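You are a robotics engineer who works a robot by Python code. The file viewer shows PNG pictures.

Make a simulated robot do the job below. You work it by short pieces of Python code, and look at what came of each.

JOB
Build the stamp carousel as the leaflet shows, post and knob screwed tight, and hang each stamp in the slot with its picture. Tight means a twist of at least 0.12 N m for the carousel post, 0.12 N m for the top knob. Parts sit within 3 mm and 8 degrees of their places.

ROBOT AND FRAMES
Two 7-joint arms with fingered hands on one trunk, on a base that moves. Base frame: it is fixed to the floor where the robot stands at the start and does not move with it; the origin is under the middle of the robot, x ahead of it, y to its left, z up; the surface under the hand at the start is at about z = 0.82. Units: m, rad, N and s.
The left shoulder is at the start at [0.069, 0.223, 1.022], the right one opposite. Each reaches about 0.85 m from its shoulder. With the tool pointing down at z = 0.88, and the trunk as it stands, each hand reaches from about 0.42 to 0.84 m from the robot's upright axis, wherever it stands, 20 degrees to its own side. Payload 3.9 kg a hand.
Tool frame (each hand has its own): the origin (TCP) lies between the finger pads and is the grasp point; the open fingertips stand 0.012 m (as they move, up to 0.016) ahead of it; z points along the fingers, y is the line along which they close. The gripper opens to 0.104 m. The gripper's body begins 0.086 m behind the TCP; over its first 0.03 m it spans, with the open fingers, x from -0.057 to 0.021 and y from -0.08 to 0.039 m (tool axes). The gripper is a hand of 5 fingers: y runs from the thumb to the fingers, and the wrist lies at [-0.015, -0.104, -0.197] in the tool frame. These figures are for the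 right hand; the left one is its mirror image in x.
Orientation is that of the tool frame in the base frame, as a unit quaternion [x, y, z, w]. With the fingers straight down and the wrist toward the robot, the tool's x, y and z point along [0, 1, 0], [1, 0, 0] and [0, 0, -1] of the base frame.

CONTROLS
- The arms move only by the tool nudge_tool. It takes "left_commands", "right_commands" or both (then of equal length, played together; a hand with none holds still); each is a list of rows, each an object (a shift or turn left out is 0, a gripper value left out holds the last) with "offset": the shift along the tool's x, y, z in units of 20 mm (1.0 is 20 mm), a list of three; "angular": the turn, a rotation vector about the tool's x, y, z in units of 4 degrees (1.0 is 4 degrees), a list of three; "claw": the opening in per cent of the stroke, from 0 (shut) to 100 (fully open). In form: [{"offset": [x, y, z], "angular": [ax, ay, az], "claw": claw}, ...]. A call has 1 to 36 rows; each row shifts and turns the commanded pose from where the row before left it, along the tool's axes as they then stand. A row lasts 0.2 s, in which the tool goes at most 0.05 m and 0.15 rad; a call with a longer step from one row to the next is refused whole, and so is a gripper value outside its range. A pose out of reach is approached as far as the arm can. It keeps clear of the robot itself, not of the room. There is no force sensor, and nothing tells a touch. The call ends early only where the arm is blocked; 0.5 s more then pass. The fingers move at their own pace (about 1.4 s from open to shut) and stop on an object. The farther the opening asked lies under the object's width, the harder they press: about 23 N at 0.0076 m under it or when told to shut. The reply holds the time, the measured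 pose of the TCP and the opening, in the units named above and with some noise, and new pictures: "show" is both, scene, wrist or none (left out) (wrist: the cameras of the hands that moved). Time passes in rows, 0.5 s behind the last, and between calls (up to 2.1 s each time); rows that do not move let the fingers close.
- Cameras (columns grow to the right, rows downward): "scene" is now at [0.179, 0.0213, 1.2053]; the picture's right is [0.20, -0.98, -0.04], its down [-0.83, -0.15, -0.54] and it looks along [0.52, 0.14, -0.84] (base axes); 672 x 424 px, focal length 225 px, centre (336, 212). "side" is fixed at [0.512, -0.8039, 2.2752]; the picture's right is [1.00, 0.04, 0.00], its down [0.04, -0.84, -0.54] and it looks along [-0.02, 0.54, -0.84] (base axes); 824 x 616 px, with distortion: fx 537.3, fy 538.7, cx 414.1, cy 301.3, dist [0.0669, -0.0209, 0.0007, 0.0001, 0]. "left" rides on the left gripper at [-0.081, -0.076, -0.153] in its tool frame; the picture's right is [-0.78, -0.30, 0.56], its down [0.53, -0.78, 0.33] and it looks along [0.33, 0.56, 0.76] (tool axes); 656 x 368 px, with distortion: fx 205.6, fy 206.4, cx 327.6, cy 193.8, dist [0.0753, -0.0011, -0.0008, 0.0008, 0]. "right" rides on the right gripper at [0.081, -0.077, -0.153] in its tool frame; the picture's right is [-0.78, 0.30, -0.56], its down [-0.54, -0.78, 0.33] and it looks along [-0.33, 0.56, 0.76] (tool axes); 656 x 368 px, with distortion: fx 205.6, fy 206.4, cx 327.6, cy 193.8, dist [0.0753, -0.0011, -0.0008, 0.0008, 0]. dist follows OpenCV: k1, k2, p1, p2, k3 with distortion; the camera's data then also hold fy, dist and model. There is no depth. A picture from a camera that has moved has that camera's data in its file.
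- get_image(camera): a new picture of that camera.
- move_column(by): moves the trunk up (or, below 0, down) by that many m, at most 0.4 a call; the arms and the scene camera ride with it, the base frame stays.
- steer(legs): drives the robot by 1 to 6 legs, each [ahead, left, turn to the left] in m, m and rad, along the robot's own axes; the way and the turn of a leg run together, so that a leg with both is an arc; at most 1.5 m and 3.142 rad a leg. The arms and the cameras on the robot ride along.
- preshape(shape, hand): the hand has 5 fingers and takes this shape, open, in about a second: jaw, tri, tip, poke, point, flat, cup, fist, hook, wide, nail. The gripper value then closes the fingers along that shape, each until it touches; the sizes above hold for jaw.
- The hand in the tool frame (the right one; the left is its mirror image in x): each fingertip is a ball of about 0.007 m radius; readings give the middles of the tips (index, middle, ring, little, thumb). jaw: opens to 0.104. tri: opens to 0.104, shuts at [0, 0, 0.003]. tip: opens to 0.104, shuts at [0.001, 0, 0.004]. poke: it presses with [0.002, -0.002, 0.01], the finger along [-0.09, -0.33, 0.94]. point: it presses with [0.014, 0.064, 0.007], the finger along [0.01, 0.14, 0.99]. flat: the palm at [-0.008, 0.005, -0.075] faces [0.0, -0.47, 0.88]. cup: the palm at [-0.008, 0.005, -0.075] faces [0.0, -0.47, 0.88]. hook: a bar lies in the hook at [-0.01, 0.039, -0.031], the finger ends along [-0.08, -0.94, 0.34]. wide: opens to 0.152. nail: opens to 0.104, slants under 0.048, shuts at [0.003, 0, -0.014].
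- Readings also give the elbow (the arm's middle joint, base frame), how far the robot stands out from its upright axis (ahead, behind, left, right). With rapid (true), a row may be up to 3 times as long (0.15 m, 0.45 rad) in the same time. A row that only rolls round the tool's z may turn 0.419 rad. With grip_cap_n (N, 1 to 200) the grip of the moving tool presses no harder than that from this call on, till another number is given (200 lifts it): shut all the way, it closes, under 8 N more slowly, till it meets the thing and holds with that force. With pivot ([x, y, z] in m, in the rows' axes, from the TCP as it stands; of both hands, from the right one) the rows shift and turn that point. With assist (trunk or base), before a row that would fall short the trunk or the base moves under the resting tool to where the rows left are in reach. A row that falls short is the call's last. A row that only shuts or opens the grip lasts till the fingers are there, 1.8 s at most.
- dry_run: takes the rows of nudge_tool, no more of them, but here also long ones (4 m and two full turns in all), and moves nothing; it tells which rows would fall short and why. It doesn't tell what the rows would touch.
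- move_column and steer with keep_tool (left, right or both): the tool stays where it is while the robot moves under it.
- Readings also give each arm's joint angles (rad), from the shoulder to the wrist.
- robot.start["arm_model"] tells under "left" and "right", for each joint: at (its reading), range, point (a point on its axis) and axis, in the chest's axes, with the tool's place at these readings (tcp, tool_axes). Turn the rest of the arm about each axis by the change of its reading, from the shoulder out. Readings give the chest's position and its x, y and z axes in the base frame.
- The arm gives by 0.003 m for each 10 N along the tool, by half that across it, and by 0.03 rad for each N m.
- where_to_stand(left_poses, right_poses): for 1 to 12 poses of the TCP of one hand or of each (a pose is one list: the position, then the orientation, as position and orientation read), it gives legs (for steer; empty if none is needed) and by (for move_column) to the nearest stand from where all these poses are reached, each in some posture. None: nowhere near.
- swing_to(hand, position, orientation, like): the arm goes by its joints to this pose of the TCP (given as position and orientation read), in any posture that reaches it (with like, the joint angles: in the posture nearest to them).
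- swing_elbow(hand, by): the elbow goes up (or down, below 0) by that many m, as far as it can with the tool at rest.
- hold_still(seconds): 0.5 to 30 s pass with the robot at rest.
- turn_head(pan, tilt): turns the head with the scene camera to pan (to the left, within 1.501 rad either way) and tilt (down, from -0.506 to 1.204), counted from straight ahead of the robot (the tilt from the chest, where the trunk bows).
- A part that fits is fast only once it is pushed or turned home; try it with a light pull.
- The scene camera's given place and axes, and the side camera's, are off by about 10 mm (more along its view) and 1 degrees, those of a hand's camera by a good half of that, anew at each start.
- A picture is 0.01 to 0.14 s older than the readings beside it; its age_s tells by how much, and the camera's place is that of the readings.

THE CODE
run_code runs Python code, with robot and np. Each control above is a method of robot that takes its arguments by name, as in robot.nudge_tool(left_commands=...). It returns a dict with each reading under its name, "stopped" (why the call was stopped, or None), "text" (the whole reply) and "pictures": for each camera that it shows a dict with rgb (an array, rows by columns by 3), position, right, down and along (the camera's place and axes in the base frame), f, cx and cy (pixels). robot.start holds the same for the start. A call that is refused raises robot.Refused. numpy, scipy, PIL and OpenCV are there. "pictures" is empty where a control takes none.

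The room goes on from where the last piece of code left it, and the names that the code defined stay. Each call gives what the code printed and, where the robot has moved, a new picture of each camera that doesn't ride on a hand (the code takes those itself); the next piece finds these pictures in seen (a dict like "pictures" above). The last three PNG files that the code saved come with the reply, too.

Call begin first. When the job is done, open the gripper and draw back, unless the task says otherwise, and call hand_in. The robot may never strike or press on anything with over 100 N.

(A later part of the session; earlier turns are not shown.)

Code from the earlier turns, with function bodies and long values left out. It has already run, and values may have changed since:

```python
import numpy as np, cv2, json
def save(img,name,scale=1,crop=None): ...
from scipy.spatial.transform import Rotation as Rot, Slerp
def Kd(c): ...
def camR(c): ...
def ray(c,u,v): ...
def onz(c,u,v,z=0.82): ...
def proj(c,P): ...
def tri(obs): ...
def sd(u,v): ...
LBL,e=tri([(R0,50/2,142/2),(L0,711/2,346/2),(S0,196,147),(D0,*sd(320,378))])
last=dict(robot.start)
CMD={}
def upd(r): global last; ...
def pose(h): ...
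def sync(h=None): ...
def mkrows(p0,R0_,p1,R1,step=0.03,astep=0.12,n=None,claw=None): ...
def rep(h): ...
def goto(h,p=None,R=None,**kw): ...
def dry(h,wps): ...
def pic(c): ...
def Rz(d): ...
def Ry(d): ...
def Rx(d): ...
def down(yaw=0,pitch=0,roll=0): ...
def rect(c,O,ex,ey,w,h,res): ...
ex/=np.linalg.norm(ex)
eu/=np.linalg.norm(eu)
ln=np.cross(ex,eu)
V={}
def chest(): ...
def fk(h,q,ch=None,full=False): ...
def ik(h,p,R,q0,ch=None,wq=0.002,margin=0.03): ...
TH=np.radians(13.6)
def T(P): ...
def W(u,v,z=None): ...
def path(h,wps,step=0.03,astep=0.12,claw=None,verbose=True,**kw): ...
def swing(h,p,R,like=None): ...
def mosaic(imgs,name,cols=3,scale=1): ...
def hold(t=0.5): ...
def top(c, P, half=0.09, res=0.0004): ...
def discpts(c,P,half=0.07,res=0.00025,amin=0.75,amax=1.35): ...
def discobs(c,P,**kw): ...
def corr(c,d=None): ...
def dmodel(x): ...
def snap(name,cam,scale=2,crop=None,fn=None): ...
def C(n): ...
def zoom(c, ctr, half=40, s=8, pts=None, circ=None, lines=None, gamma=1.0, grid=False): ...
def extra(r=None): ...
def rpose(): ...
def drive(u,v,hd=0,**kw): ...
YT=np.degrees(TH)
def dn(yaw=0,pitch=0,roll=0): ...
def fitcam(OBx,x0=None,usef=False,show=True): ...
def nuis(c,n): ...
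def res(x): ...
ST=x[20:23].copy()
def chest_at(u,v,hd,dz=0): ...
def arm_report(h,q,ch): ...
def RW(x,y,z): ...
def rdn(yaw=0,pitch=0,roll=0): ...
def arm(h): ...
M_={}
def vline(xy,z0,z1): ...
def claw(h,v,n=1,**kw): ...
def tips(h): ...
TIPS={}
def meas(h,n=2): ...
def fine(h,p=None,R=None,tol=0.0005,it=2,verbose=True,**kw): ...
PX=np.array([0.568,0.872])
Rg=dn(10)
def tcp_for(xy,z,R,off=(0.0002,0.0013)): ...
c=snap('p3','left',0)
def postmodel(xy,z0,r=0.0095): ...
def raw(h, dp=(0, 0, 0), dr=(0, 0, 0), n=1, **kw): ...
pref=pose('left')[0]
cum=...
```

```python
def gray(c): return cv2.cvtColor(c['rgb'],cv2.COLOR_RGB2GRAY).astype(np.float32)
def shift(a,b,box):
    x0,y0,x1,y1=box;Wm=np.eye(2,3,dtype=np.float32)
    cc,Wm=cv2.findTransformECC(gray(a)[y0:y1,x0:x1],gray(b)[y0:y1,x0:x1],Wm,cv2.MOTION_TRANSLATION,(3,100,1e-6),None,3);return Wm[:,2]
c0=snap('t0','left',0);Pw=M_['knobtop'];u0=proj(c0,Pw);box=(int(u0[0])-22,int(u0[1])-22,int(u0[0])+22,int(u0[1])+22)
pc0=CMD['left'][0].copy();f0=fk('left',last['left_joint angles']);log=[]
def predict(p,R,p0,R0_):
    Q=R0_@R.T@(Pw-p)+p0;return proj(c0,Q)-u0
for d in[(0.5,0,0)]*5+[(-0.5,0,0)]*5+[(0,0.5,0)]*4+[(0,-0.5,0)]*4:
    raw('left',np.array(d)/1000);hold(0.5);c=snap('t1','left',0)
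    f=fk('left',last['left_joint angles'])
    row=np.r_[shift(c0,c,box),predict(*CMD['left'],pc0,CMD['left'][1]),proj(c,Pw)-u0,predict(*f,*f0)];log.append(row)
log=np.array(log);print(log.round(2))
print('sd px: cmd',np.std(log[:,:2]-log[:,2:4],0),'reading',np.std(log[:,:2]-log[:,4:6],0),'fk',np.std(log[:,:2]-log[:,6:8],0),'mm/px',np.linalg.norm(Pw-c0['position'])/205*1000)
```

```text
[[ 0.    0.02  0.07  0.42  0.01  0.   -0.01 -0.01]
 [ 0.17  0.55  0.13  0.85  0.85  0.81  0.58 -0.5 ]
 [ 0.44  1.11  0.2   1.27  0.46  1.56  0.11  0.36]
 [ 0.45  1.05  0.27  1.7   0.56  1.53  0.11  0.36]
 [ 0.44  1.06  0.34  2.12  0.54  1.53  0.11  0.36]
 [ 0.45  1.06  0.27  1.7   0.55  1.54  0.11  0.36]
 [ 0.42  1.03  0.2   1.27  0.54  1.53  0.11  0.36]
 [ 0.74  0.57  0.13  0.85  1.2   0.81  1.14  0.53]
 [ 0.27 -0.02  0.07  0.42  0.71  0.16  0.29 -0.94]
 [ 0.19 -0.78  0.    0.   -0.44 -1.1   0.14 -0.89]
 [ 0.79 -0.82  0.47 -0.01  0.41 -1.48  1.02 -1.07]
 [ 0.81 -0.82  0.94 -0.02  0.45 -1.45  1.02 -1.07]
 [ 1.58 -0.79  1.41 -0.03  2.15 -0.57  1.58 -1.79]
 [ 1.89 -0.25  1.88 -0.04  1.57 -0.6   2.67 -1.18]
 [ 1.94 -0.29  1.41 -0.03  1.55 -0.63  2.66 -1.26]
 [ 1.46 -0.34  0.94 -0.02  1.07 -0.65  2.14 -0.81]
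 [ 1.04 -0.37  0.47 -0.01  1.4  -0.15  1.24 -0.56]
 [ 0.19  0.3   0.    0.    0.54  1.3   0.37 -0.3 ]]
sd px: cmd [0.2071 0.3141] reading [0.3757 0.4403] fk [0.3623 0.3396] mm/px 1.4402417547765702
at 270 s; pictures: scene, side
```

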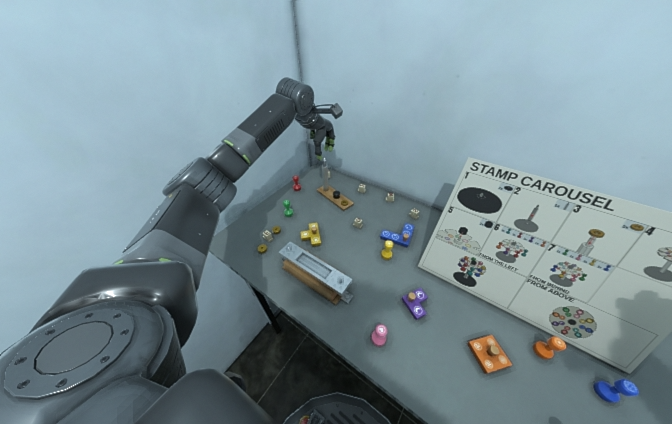

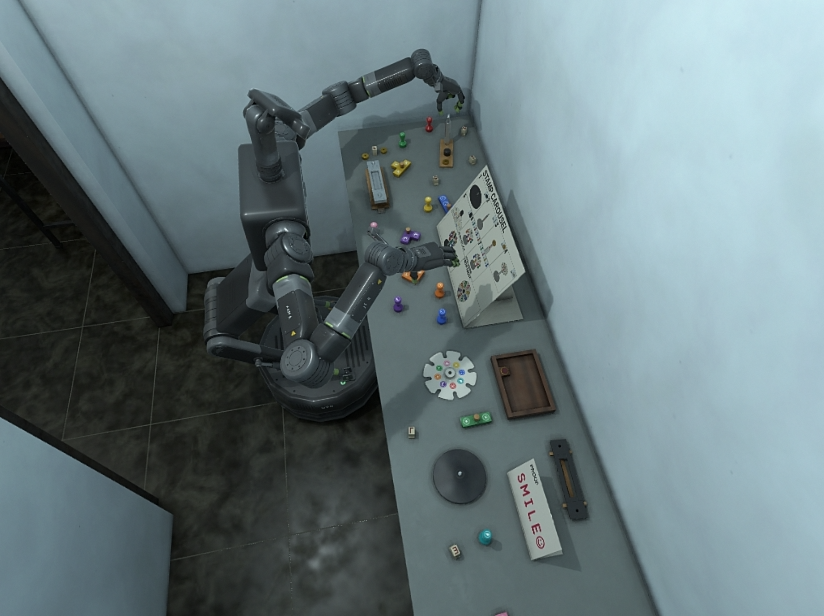

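```python
def trim(h,n=6,d=(0,0,0.002),verbose=True,back=True):
    # average reading-minus-command over small dithers, in free air
    tp,tR=CMD[h][0].copy(),CMD[h][1].copy();es=[];rs=[]
    for i in range(n):
        raw(h,np.array(d)*(1 if i%2==0 else -1))
        p,R=pose(h);es.append(p-CMD[h][0]);rs.append(Rot.from_matrix(R@CMD[h][1].T).as_rotvec())
    e=np.mean(es,0);r=np.mean(rs,0)
    CMD[h]=(CMD[h][0]+e,Rot.from_rotvec(r).as_matrix()@CMD[h][1])
    if verbose: print('trim',h,(e*1000).round(1),np.degrees(r).round(2),'sd',(np.std(es,0)*1000).round(1))
    if back: goto(h,tp,tR,verbose=False)
def camcmd(c,h=None):
    # camera data re-based on the commanded pose
    p,R=c['cp'],c['cR'];dR=R@c['tR'].T;o=dict(c)
    o['position']=dR@(c['position']-c['tp'])+p
    for k in('right','down','along'): o[k]=dR@c[k]
    o['tp'],o['tR']=p,R
    return o
def snap(name,cam,scale=2,crop=None,fn=None,cmd=False):
    c=pic(cam); c=dict(c); c['cam']=cam
    if cam in('left','right'):
        c['tp'],c['tR']=pose(cam); c['tips']=np.array(last[cam+'_fingertips']);c['cp'],c['cR']=CMD[cam][0].copy(),CMD[cam][1].copy()
        if cmd: c=camcmd(c)
    c['robot']=list(last['robot x, y, heading'])
    V[name]=c
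    if scale: save(c,(fn or name)+'.png',scale,crop)
    return corr(c)
trim('left',8)
c=snap('p3','left',0,cmd=True)
goto('left',tcp_for(PX,0.921,Rg),Rg,step=0.008);trim('left',6)
c2=snap('p4','left',0,cmd=True)
mosaic([zoom(k,(350,228),(55,45),8,gamma=0.8,circ=postmodel(PX,0.828)) for k in(c,c2)],'m.png',2)
```

```text
trim left [-0.4 -0.8 -0.5] [-0.05  0.17 -0.09] sd [1.2 0.3 0.8]
left t 280.7 p [0.5664 0.871  0.9202] err mm [-0.5 -0.3 -0.8] rot err deg [ 0.3 -0.   0.4] w 0.0468 q [1.171, 0.892, -0.796, 1.112, 0.965, -1.159, 0.26]
trim left [-0.6 -0.6  0.4] [ 0.31 -0.11  0.44] sd [0.4 0.5 0.5]
at 286 s; pictures: scene, side, m.png
```

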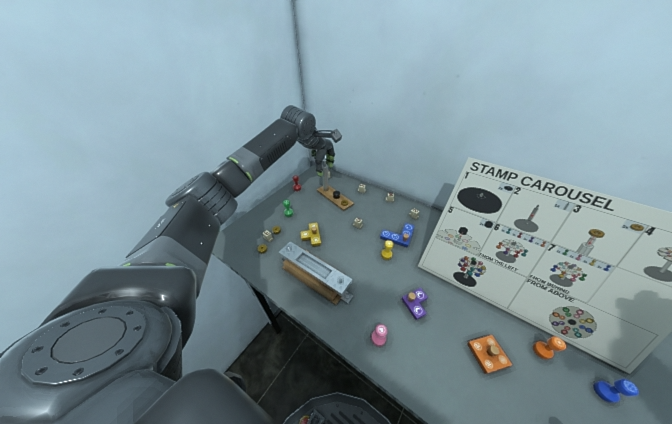

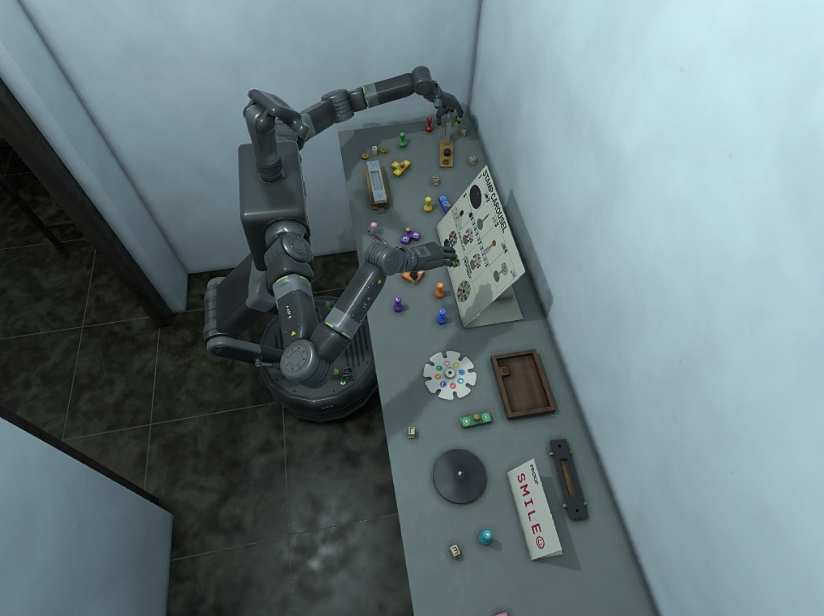

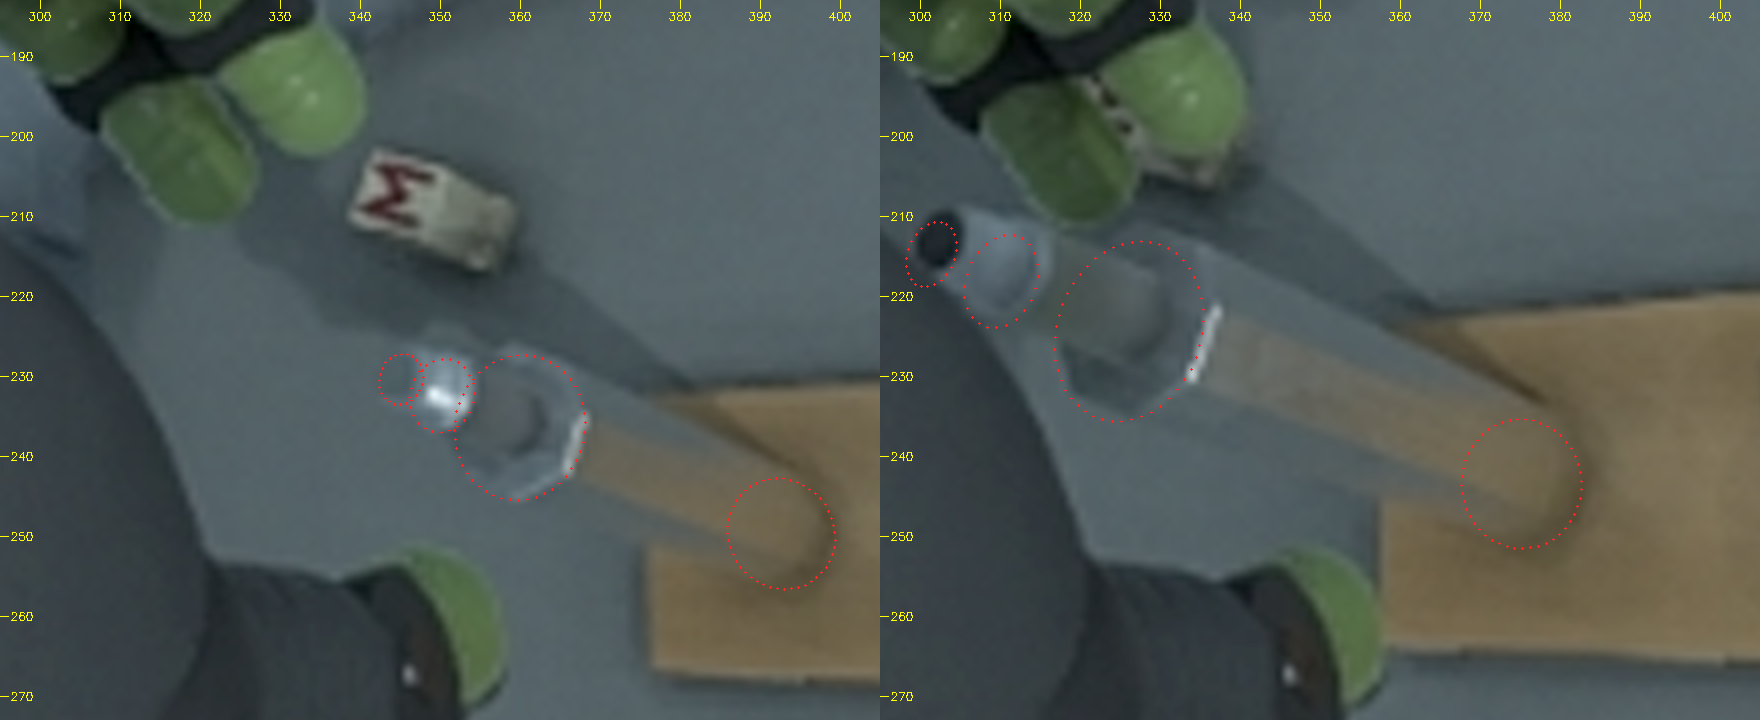

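```python
raw('left',Rg@np.array([0,0.0006,0]))
claw('left',0,grip_cap_n=5);print(last['time_s'],last['left_gripper_width'],tips('left')*1000)
hold(1.0);print(last['left_gripper_width'],tips('left')[[0,1,4]]*1000)
c=snap('p5','left',0,cmd=True)
claw('left',0,grip_cap_n=200);hold(1.0);print(last['left_gripper_width'],tips('left')[[0,1,4]]*1000,extra());rep('left')
c2=snap('p6','left',0,cmd=True)
mosaic([zoom(k,(345,228),(55,45),8,gamma=0.8,circ=postmodel(PX,0.828)) for k in(c,c2)],'m.png',2)
```

```text
290.6 0.0134 [[ -9.4  14.4   3.3]
 [  9.2  14.5   3.6]
 [ 24.4  -6.8 -57.6]
 [ 36.6  -7.8 -64.1]
 [ -0.5 -16.4   3.2]]
0.0133 [[ -8.7  13.1   4.2]
 [  9.   13.    4.2]
 [ -0.5 -16.4   3.2]]
0.0123 [[ -7.8  13.4   3.8]
 [  8.4  13.2   3. ]
 [ -0.3 -14.5   2.2]] []
left t 294.1 p [0.5664 0.8715 0.9204] err mm [-1.  -0.  -0.6] rot err deg [-0.1  0.2 -0.2] w 0.0123 q [1.176, 0.885, -0.794, 1.093, 0.976, -1.162, 0.237]
at 295 s; pictures: scene, side, m.png
```

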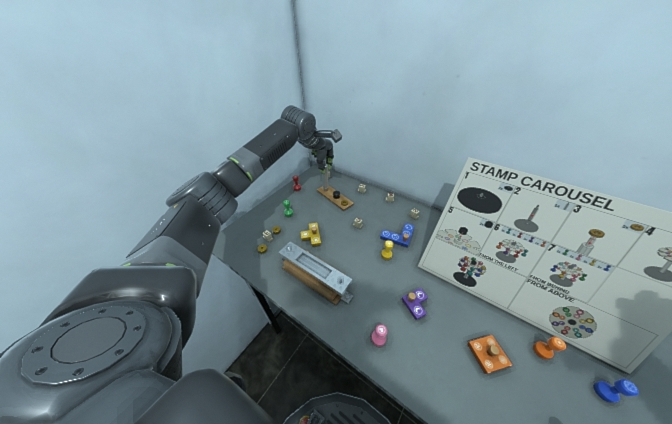

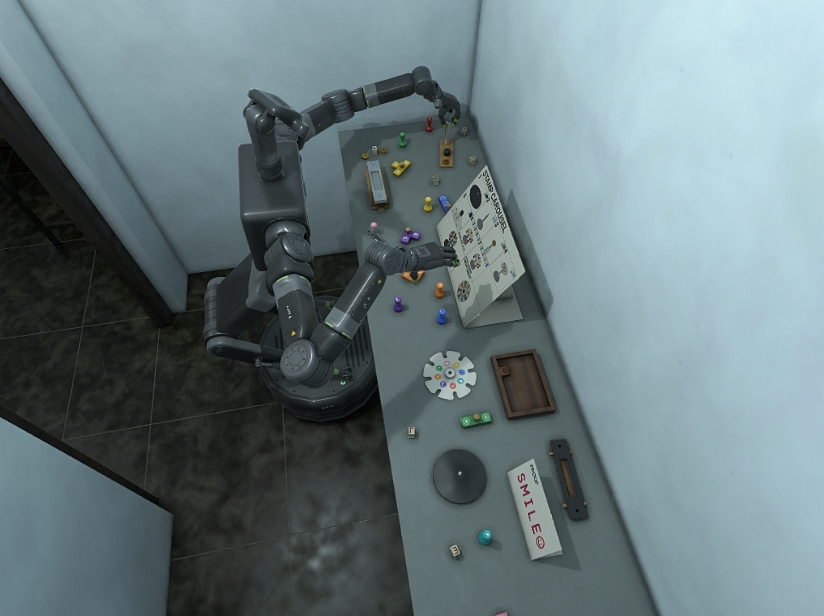

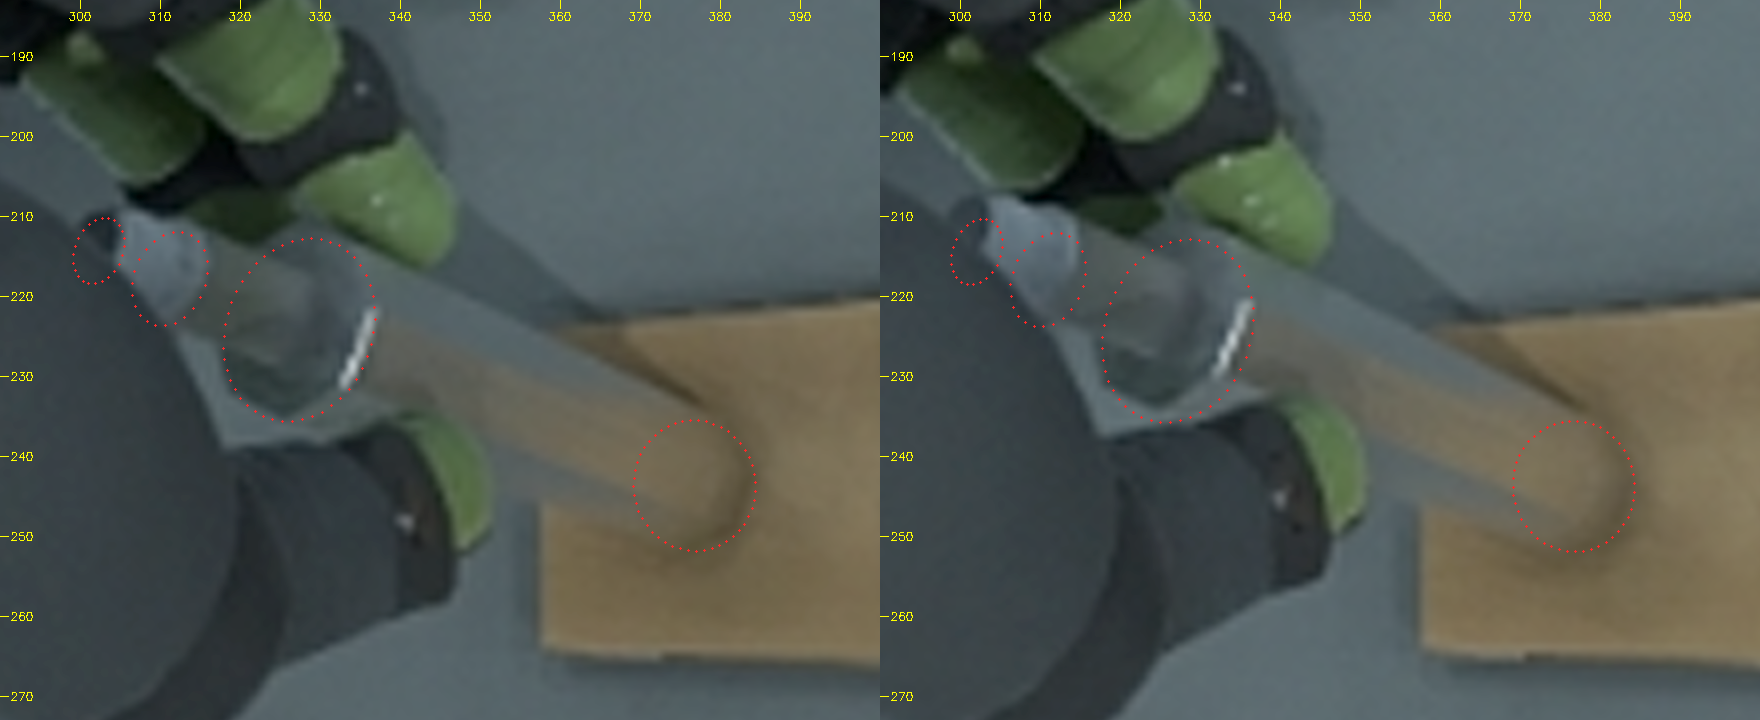

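```python
p,R=CMD['left']
goto('left',p+[0,0,0.03],step=0.005);c=snap('p7','left',0,cmd=True)
goto('left',p+[0,0,0.11],step=0.015)
path('left',[(W(0.66,0.60,1.07),dn(5)),(RW(0.46,0.20,1.08),rdn(0))],step=0.02,astep=0.06);arm('left');c2=snap('p8','left',0,cmd=True)
mosaic([zoom(k,(345,228),(55,45),8,gamma=0.8) for k in(c,c2)],'m.png',2)
```

```text
left t 298.1 p [0.567  0.8719 0.9505] err mm [-0.4  0.4 -0.5] rot err deg [-0.2  0.3 -0.2] w 0.0122 q [1.244, 0.892, -0.817, 1.094, 0.997, -1.215, 0.236]
left t 300.1 p [0.5685 0.8736 1.0314] err mm [1.1 2.1 0.4] rot err deg [-0.1  0.2 -0.2] w 0.0121 q [1.414, 0.857, -0.796, 1.042, 0.984, -1.374, 0.187]
left t 304.4 p [0.4633 0.5647 1.0809] err mm [-0.9 -0.   0.9] rot err deg [-0.2  0.1 -0.3] w 0.0117 q [1.471, 0.84, -0.906, 2.075, 1.131, -1.806, 1.002]
left elbow [0.379 0.696 1.124] out [0.514, 0.387, 0.532, 0.619]
at 305 s; pictures: scene, side, m.png
```

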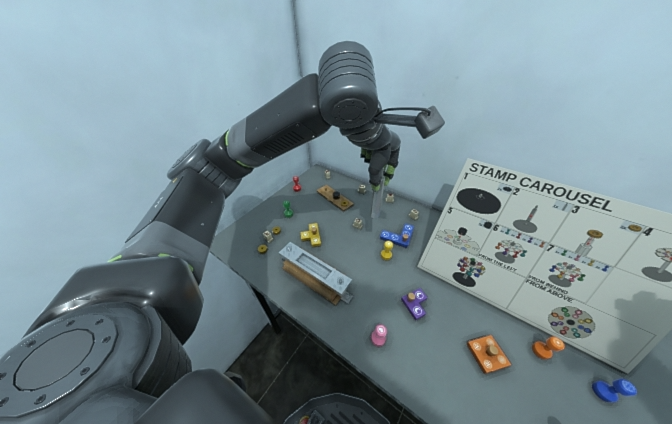

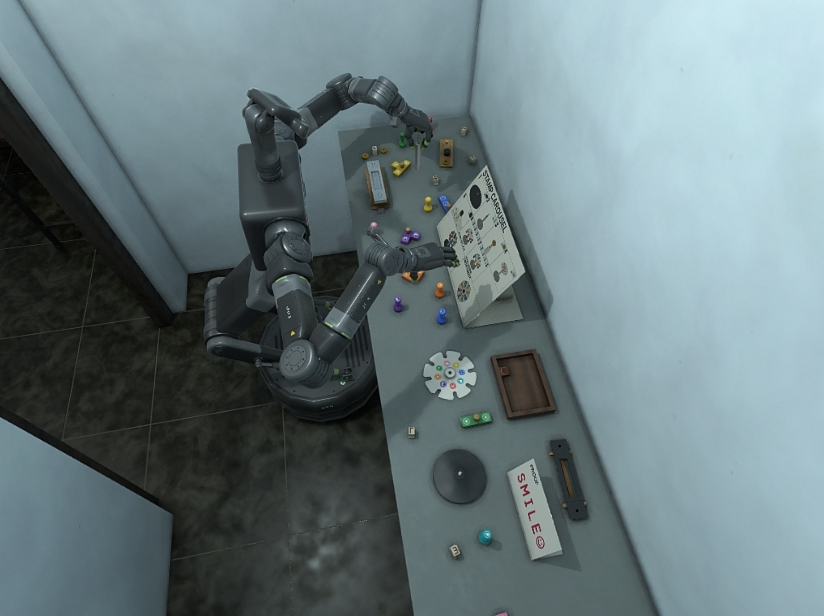

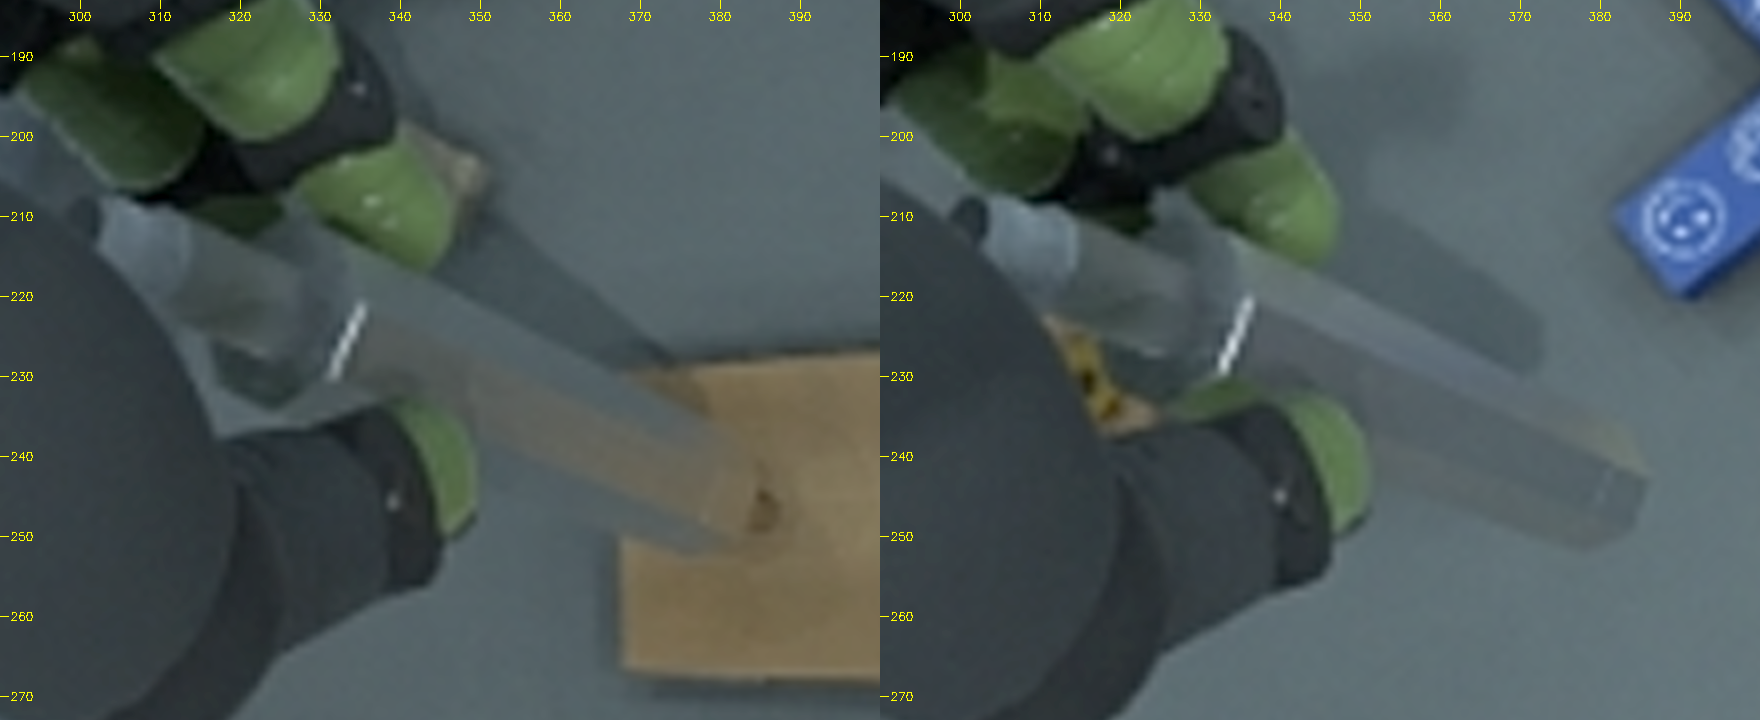

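```python
def yawrange(h,ch,p,q0,y0=-30):
    q,e=ik(h,p,dn(y0),q0,ch)
    if e>1e-3: return None
    out=[]
    for sgn in(1,-1):
        qq=q.copy();y=y0
        while abs(y-y0)<300:
            q1,e=ik(h,p,dn(y+sgn*5),qq,ch)
            if e>1e-3 or np.abs(q1-qq).max()>0.3: break
            qq=q1;y+=sgn*5
        out.append((y,qq.round(1).tolist()))
    return out
for st in[(0.0,-0.45,0,0),(0.05,-0.5,0,0),(0.1,-0.5,0,0),(0.05,-0.5,0,0.1),(0.1,-0.5,0,0.1),(0.1,-0.45,-20,0.1),(0.12,-0.4,-30,0.1)]:
    ch=chest_at(*st[:3],dz=st[3])
    if st[3]>0: ch=(ch[0],Rz(YT+st[2])@Ry(0))
    for z in(0.94,0.99):
        print(st,z,yawrange('left',ch,np.r_[ST[:2],z],[1.3,0.5,-1.1,1.5,1.0,-1.3,0.3]))
```

```text
(0.0, -0.45, 0, 0) 0.94 [(75, [1.7, -0.4, -1.7, 0.8, 1.3, -2.0, 2.4]), (-150, [1.6, -0.4, -1.2, 0.2, 1.7, -1.9, -2.0])]
(0.0, -0.45, 0, 0) 0.99 [(70, [1.8, -0.3, -1.7, 0.9, 1.4, -2.0, 2.4]), (-145, [1.6, -0.3, -1.1, 0.4, 1.7, -1.9, -1.8])]
(0.05, -0.5, 0, 0) 0.94 [(110, [2.0, -0.3, -2.3, 1.0, 2.2, -1.8, 3.0]), (-225, [1.8, -0.3, -2.0, 0.8, 2.2, -2.0, -2.9])]
(0.05, -0.5, 0, 0) 0.99 [(115, [2.1, -0.4, -2.3, 0.9, 2.4, -1.9, 3.0]), (-220, [2.0, -0.3, -2.2, 0.8, 2.5, -2.0, -3.0])]
(0.1, -0.5, 0, 0) 0.94 [(100, [2.2, -0.4, -2.3, 1.3, 2.3, -1.6, 3.0]), (-245, [1.8, -0.2, -1.9, 1.2, 2.0, -2.0, -2.9])]
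(0.1, -0.5, 0, 0) 0.99 [(105, [2.3, -0.3, -2.3, 1.3, 2.4, -1.7, 3.0]), (-240, [2.0, -0.2, -1.9, 1.2, 2.2, -2.0, -2.9])]
(0.05, -0.5, 0, 0.1) 0.94 [(100, [1.4, -0.2, -1.8, 1.0, 1.5, -2.0, 3.0]), (-225, [1.4, -0.3, -1.8, 0.7, 1.8, -2.0, -2.9])]
(0.05, -0.5, 0, 0.1) 0.99 [(105, [1.8, -0.3, -2.2, 1.0, 2.1, -1.8, 3.0]), (-230, [1.6, -0.3, -1.9, 0.8, 1.9, -2.0, -3.0])]
(0.1, -0.5, 0, 0.1) 0.94 [(80, [1.4, -0.1, -1.8, 1.4, 1.4, -2.0, 3.0]), (-245, [1.4, -0.2, -1.8, 1.1, 1.7, -2.0, -2.9])]
(0.1, -0.5, 0, 0.1) 0.99 [(80, [1.6, -0.1, -1.8, 1.4, 1.5, -2.0, 3.0]), (-250, [1.6, -0.2, -1.8, 1.2, 1.8, -2.0, -3.0])]
(0.1, -0.45, -20, 0.1) 0.94 [(60, [1.5, 0.1, -1.8, 1.7, 1.3, -2.0, 3.0]), (-270, [1.5, 0.1, -1.8, 1.5, 1.6, -2.0, -3.0])]
(0.1, -0.45, -20, 0.1) 0.99 [(60, [1.6, 0.1, -1.8, 1.7, 1.5, -2.0, 3.0]), (-270, [1.6, 0.1, -1.8, 1.5, 1.7, -2.0, -3.0])]
(0.12, -0.4, -30, 0.1) 0.94 [(50, [1.5, 0.2, -1.8, 1.7, 1.3, -2.0, 3.0]), (-280, [1.5, 0.2, -1.8, 1.5, 1.6, -2.0, -3.0])]
(0.12, -0.4, -30, 0.1) 0.99 [(45, [1.6, 0.2, -1.8, 1.8, 1.4, -2.0, 2.9]), (-280, [1.6, 0.2, -1.8, 1.6, 1.7, -2.0, -2.9])]
at 305 s; pictures: none, as the robot has not moved
```

```python
def drive(u,v,hd=0,tol=1.0,**kw):
    # keeps CMD relative to the robot (no noisy re-sync), then reports
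    x,y,a=rpose();x0,y0,a0=x,y,a;tgt=W(u,v);da=TH+np.radians(hd)-a
    d=tgt-[x,y];legs=[]
    if abs(da)>np.radians(tol): legs.append([0,0,float(da)]);a=a+da
    legs.append([float(np.cos(a)*d[0]+np.sin(a)*d[1]),float(-np.sin(a)*d[0]+np.cos(a)*d[1]),0])
    r=upd(robot.steer(legs=legs,**kw));sync()
    print('robot',T(rpose()[:2]),'hd',np.degrees(rpose()[2]-TH).round(2),r['stopped'],extra(r),last['stands out'],'w',last['left_gripper_width'],last['right_gripper_width'])
    return r
drive(0.05,0.10);drive(0.05,-0.45);drive(0.06,-0.49)
r=upd(robot.turn_head(pan=-0.1,tilt=0.85))
trim('left',6)
c2=snap('p9','left',0,cmd=True);save(zoom(c2,(345,228),(55,45),8,gamma=0.8),'m.png')
```

```text
robot [0.048 0.103] hd -0.14 None [] [0.514, 0.387, 0.531, 0.62] w 0.0101 0.0964
robot [ 0.0519 -0.4476] hd 0.15 None [] [0.514, 0.387, 0.532, 0.619] w 0.0109 0.0964
robot [ 0.061  -0.4905] hd -0.42 None [] [0.513, 0.387, 0.532, 0.619] w 0.0102 0.0964
trim left [-0.5  0.8 -0.7] [0. 0. 0.] sd [0.6 0.6 0.4]
at 322 s; pictures: scene, side, m.png
```

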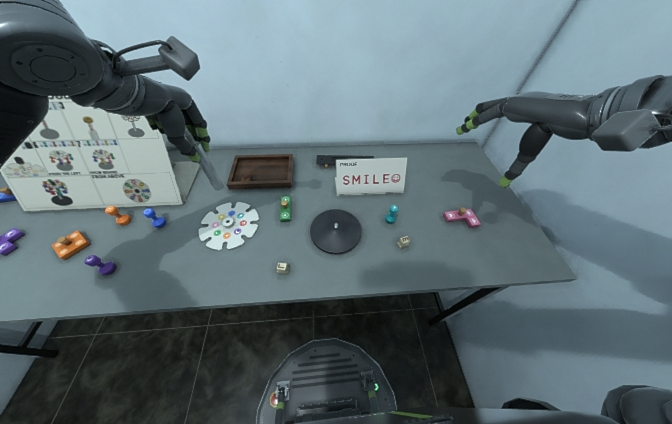

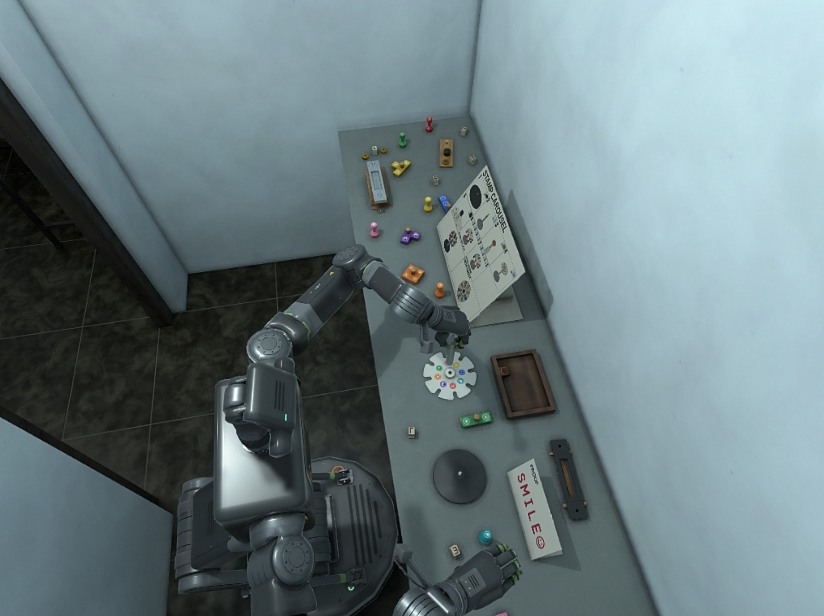

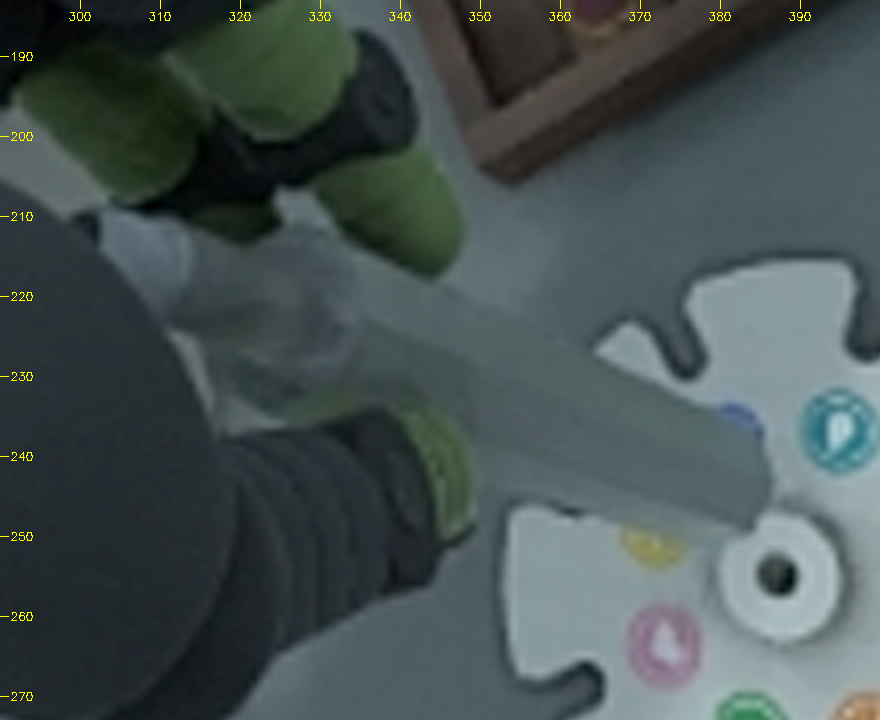

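```python
print(tips('left')*1000)
def handsph(h,p,R,tp=None,elbow=None):
    tp=tips(h) if tp is None else tp
    m=1 if h=='right' else -1;S=[]
    def cap(a,b,r0,r1,n):
        for s in np.linspace(0,1,n): S.append(np.r_[np.array(a)*(1-s)+np.array(b)*s,r0*(1-s)+r1*s])
    for i,xk in enumerate((0.008,-0.011,-0.029,-0.046)):
        k=np.array([m*xk,0.025,-0.088]);t=tp[i];d=t-k;L=np.linalg.norm(d)
        nrm=np.array([0,d[2],-d[1]]);nrm/=np.linalg.norm(nrm);Lf=(0.100,0.102,0.098,0.088)[i]
        mid=k+0.5*d+nrm*0.8*np.sqrt(max(0,(Lf/2)**2-(L/2)**2))
        cap(k,mid,0.012,0.010,4);cap(mid,t,0.010,0.0075,5)
    tb=np.array([m*0.002,-0.04,-0.11]);mid=0.5*(tb+tp[4])+[0,-0.012,0]
    cap(tb,mid,0.02,0.014,4);cap(mid,tp[4],0.014,0.008,6)
    for xk in(0.0,-0.036): cap([m*xk,0.012,-0.098],[m*(xk/2-0.006),-0.07,-0.15],0.024,0.034,5)
    cap([-m*0.015,-0.075,-0.158],[-m*0.015,-0.104,-0.197],0.045,0.058,3)
    cap([m*0.086,-0.085,-0.164],[m*0.02,-0.10,-0.185],0.032,0.015,4)
    S=np.array(S);S[:,:3]=S[:,:3]@R.T+p
    if elbow is not None:
        w=p+R@np.array([-m*0.015,-0.104,-0.197]);S=np.r_[S,[np.r_[w*(1-s)+np.array(elbow)*s,0.048+0.02*(s>0.9)] for s in np.linspace(0.15,1,8)]]
    return S
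OBS={'teal':(0.525,-0.700,0.02,0.875),'dieE':(0.44,-0.72,0.02,0.85),'dieL':(0.405,-0.40,0.02,0.85),'gbar':(0.585,-0.37,0.045,0.85),'base':(0.498,-0.541,0.07,0.838),'stud':(0.498,-0.541,0.012,0.855),
     'card1':(0.66,-0.58,0.04,0.92),'card2':(0.66,-0.66,0.04,0.92),'card3':(0.66,-0.74,0.04,0.92),'pinkT':(0.50,-0.92,0.055,0.85),'tray':(0.72,-0.27,0.11,0.845),'disc':(0.541,-0.252,0.08,0.842)}
def clear(S,other=None,skip=()):
    P=np.c_[S[:,:2]@Rz(YT)[:2,:2],S[:,2]];r=S[:,3];out={}
    out['table']=np.min(np.hypot(np.maximum(0,0.325-P[:,0]),np.maximum(0,P[:,2]-0.82))-r)
    out['wall']=min(np.min(0.88-P[:,0]-r),np.min(0.885-P[:,1]-r),np.min(P[:,1]+1.18-r))
    for n,(u,v,rad,zt) in OBS.items():
        if n in skip: continue
        out[n]=np.min(np.hypot(np.maximum(0,np.hypot(P[:,0]-u,P[:,1]-v)-rad),np.maximum(0,P[:,2]-zt))-r)
    Q=S[:,:3]-LBL;a=Q@ex;b=Q@eu;c_=Q@ln
    out['leaflet']=np.min(np.sqrt(np.maximum(0,np.maximum(-a,a-0.415))**2+np.maximum(0,np.maximum(-b-0.02,b-0.29))**2+c_**2)-r)
    if other is not None: out['other']=np.min(np.linalg.norm(S[:,None,:3]-other[None,:,:3],axis=2)-r[:,None]-other[None,:,3])
    return out
def worst(o,n=3): return [(k,round(float(v),3)) for k,v in sorted(o.items(),key=lambda kv:kv[1])[:n]]
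def cursph(h): return handsph(h,*CMD[h],elbow=last[h+'_elbow'])
def checkpath(h,wps,other=None,skip=(),tp=None,n=8):
    p0,Ra=CMD[h];q=np.array(last[h+'_joint angles']);best={};emax=0
    if other is None: other=cursph('left' if h=='right' else 'right')
    for p1,R1 in wps:
        p1=p0 if p1 is None else np.array(p1,float);R1=Ra if R1 is None else R1
        rv=Rot.from_matrix(Ra.T@R1).as_rotvec()
        for s in np.linspace(0,1,n+1)[1:]:
            p=p0+(p1-p0)*s;R=Ra@Rot.from_rotvec(rv*s).as_matrix();q,e=ik(h,p,R,q);emax=max(emax,e)
            el=fk(h,q,None,True)[2][3]
            for k,v in clear(handsph(h,p,R,tp,el),other,skip).items(): best[k]=min(best.get(k,9),v)
        p0,Ra=p1,R1
    print('check',h,worst(best,4),'ik',round(emax,4),'q',q.round(2));return best
MNT={}
for h,n in(('left','p9'),('right','b2')):
    c=C(n);MNT[h]=(c['tR'].T@(c['position']-c['tp']),c['tR'].T@camR(c))
def vcam(h,p,R):
    c=dict(C('p9' if h=='left' else 'b2'));c['position']=p+R@MNT[h][0];c['right'],c['down'],c['along']=(R@MNT[h][1]).T;return c
def viewsearch(h,X,az,el,dist,other,N=4000,tp=None,minc=0.03,seed=0):
    rng=np.random.default_rng(seed);res=[];m=1 if h=='right' else -1
    for i in range(N):
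        a=az+rng.uniform(-12,12);e=el+rng.uniform(-8,15);d=dist*rng.uniform(0.85,1.4)
        cp=X+d*Rz(YT+a)@np.array([np.cos(np.radians(e)),0,np.sin(np.radians(e))])
        ypr=(a-180+m*rng.uniform(-60,20),rng.uniform(10,80),rng.uniform(-35,35));R=dn(*ypr);p=cp-R@MNT[h][0]
        Q=(X-cp)@(R@MNT[h][1])
        if Q[2]<=0: continue
        u,v=205*Q[0]/Q[2]*m,205*Q[1]/Q[2]
        if not(-230<u<-45 and -120<v<120): continue
        o=clear(handsph(h,p,R,tp),other)
        if min(o.values())<minc: continue
        res.append((Q[2]*10+abs(a-az)/40+abs(e-el)/30+abs(ypr[2])/100,p,ypr,a,e,d,u,v))
    res.sort(key=lambda t:t[0]);out=[]
    for t in res[:40]:
        q,e=ik(h,t[1],dn(*t[2]),last[h+'_joint angles'],margin=0.1)
        if e>1e-3: continue
        o=clear(handsph(h,t[1],dn(*t[2]),tp,fk(h,q,None,True)[2][3]),other)
        if min(o.values())<minc: continue
        print(T(t[1]).round(3),np.round(t[2]),np.round(t[3:],2),worst(o,2),q.round(1));out.append((t[1],dn(*t[2])))
        if len(out)==3: break
    return out
RL=dn(0);PL=np.r_[ST[:2],0.854+0.093+0.012]
othL=np.r_[handsph('left',PL,RL),[np.r_[ST[:2],z,0.011] for z in np.arange(0.86,0.96,0.015)]]
tpr=TIPS['jaw',25]*[-1,1,1]
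v1=viewsearch('right',ST+[0,0,0.01],185,20,0.15,othL,tp=tpr);print()
v2=viewsearch('right',ST+[0,0,0.01],265,25,0.16,othL,tp=tpr)
```

```text
[[-10.   10.6   3.7]
 [  9.4  10.4   3.1]
 [ 24.6  -5.3 -65.3]
 [ 35.9  -5.1 -69.8]
 [  0.9 -14.8   3.1]]
[ 0.521 -0.628  0.942] [ 1. 70. -3.] [ 183.77   22.07    0.15 -190.66   87.66] [('table', 0.039), ('other', 0.051)] [ 0.1  0.5 -0.8  2.2 -1.3 -0.9  1.5]
[ 0.471 -0.678  0.893] [-19.  54.  -1.] [ 185.27   18.53    0.16 -221.3   -36.72] [('teal', 0.031), ('dieE', 0.032)] [ 0.2  0.6 -1.   2.3 -1.1 -1.5  1.3]
[ 0.537 -0.639  0.934] [-1. 66. -1.] [ 189.6    24.75    0.14 -217.32   76.23] [('table', 0.04), ('teal', 0.049)] [ 0.2  0.6 -0.8  2.2 -1.2 -0.9  1.5]

[ 0.591 -0.591  0.974] [ 83.  69. -10.] [ 263.53   24.64    0.2  -227.83   87.16] [('card3', 0.033), ('card1', 0.038)] [ 0.6  0.5 -0.3  1.4  2.3 -1.1 -1.5]
[ 0.592 -0.598  0.955] [66. 61. -2.] [ 256.31   27.29    0.2  -207.91   62.9 ] [('card1', 0.031), ('card2', 0.042)] [ 0.5  0.6 -0.3  1.6  2.2 -0.8 -1.4]
[ 0.589 -0.585  0.982] [ 92.  62. -14.] [ 267.58   29.17    0.22 -212.13   76.9 ] [('card3', 0.038), ('other', 0.04)] [ 0.7  0.5 -0.4  1.4  2.3 -1.1 -1.5]
at 322 s; pictures: none, as the robot has not moved
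```

```python
wl=[(np.r_[ST[:2],1.03],RL),(PL,RL)]
checkpath('left',wl)
wr=[(W(0.52,-0.70,1.02),dn(5,45)),v1[2]]
checkpath('right',wr,other=othL,tp=tpr)
```

```text
check left [('stud', 0.093), ('other', 0.098), ('card1', 0.109), ('base', 0.11)] ik 0.0 q [ 1.4   0.16 -1.32  1.89  0.75 -1.84  1.49]
check right [('other', 0.024), ('table', 0.04), ('teal', 0.049), ('base', 0.07)] ik 0.0144 q [-0.19 -0.13 -0.16  2.17 -0.82 -0.16  0.61]
at 322 s; pictures: none, as the robot has not moved
```

```python
p0,Ra=CMD['right'];wps=[]
for p1,R1 in wr:
    for s in np.linspace(0,1,7)[1:]: wps.append((p0+(p1-p0)*s,Ra@Rot.from_rotvec(Rot.from_matrix(Ra.T@R1).as_rotvec()*s).as_matrix()))
    p0,Ra=p1,R1
r=dry('right',wps);print([k for k in r])
print(T(CMD['right'][0]),last['right_joint angles'])
```

```text
right hand would fall short: row 4, 5, 6, 7, 8, 9, 10, 11, 12 (row 4: joint 4 at its end (1 is at the shoulder); short by 0.011 m and 0.052 rad; another posture of the arm reaches the last pose; with assist the robot looks for a place from which the rows are in reach)
right fingertips at the last pose, as now bent (base frame): [[0.695, -0.484, 0.987], [0.7, -0.5, 0.988], [0.7, -0.517, 0.99], [0.684, -0.536, 0.995], [0.649, -0.5, 0.881]]
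['stopped', 'text', 'right hand would fall short', 'right fingertips at the last pose, as now bent (base frame)', 'pictures']
[ 0.4619 -0.7883  1.0985] [0.895, 1.55, -0.374, 2.285, 1.496, -1.096, 0.457]
at 325 s; pictures: scene, side
```

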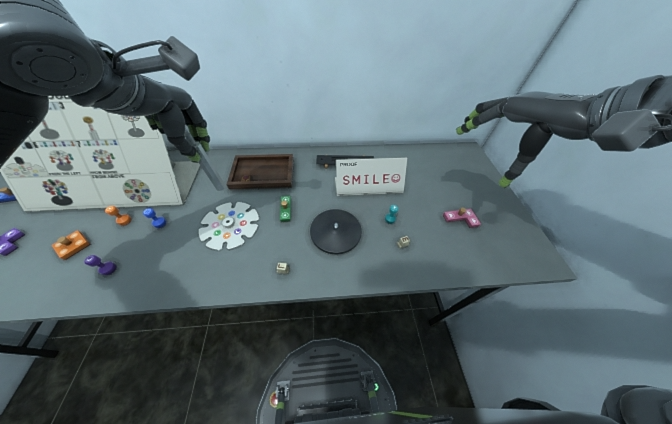

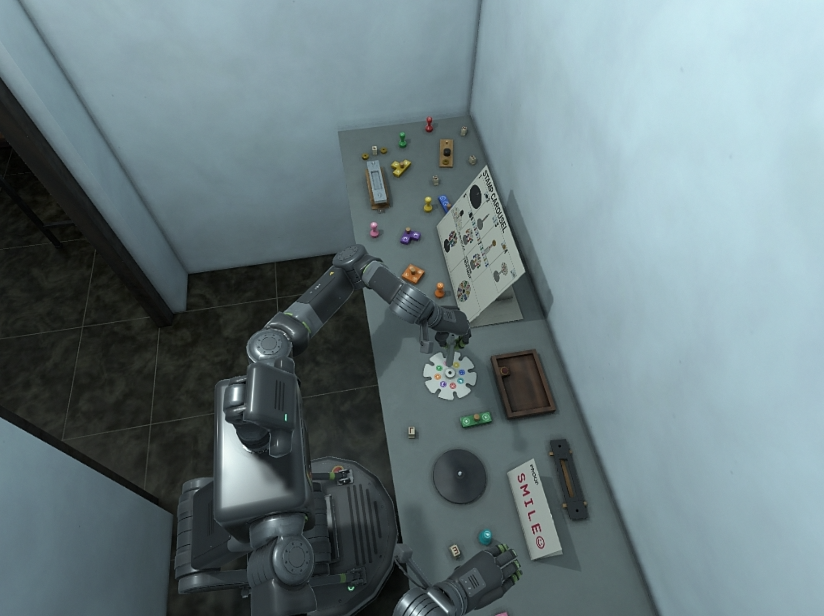

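```python
def dryp(h,w,n=5):
    p0,Ra=CMD[h];wps=[]
    for p1,R1 in w:
        p1=p0 if p1 is None else np.array(p1,float);R1=Ra if R1 is None else R1
        for s in np.linspace(0,1,n+1)[1:]: wps.append((p0+(p1-p0)*s,Ra@Rot.from_rotvec(Rot.from_matrix(Ra.T@R1).as_rotvec()*s).as_matrix()))
        p0,Ra=p1,R1
    p0,Ra=CMD[h];rows=[]
    for p1,R1 in wps: rows+=mkrows(p0,Ra,p1,R1,n=1);p0,Ra=p1,R1
    t=robot.dry_run(**{h+'_commands':rows})['text'].split('\n')[0];print(t);return 'every row' in t
wr=[(W(0.56,-0.70,1.0),dn(10,25)),(W(0.55,-0.67,0.96),dn(0,50)),v1[2]]
checkpath('right',wr,other=othL,tp=tpr)
if dryp('right',wr) and dryp('left',wl):
    path('right',wr,claw=25,step=0.025,astep=0.08);arm('right')
    path('left',wl,step=0.02,astep=0.06);arm('left')
    trim('left',4);trim('right',4)
    cr=snap('a1r','right',2,cmd=True);cl=snap('a1l','left',2,cmd=True)
```

```text
check right [('other', -0.043), ('table', 0.04), ('teal', 0.049), ('card2', 0.067)] ik 0.0 q [ 0.23  0.63 -0.85  2.17 -1.19 -1.02  1.49]
every row is in reach
every row is in reach
right t 330.7 p [ 0.6737 -0.494   0.9349] err mm [1.5 1.  0.9] rot err deg [-0.2 -0.1  0.1] w 0.027 q [0.225, 0.634, -0.841, 2.176, -1.187, -1.019, 1.482]
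right elbow [ 0.145 -0.891  0.882] out [0.514, 0.387, 0.532, 0.482]
left t 335.3 p [ 0.6108 -0.4076  0.961 ] err mm [-0.5  1.3  2. ] rot err deg [ 0.  -0.2  0. ] w 0.0095 q [1.667, 0.192, -1.581, 1.895, 0.962, -1.639, 1.688]
left elbow [ 0.411 -0.221  1.162] out [0.5, 0.386, 0.319, 0.483]
trim left [-0.5  0.4  1. ] [ 0.02 -0.16  0.05] sd [0.7 0.4 0.6]
trim right [-0.7  0.   2.3] [ 0.04 -0.08 -0.09] sd [0.1 0.6 1. ]
at 341 s; pictures: scene, side, a1r.png, a1l.png
```

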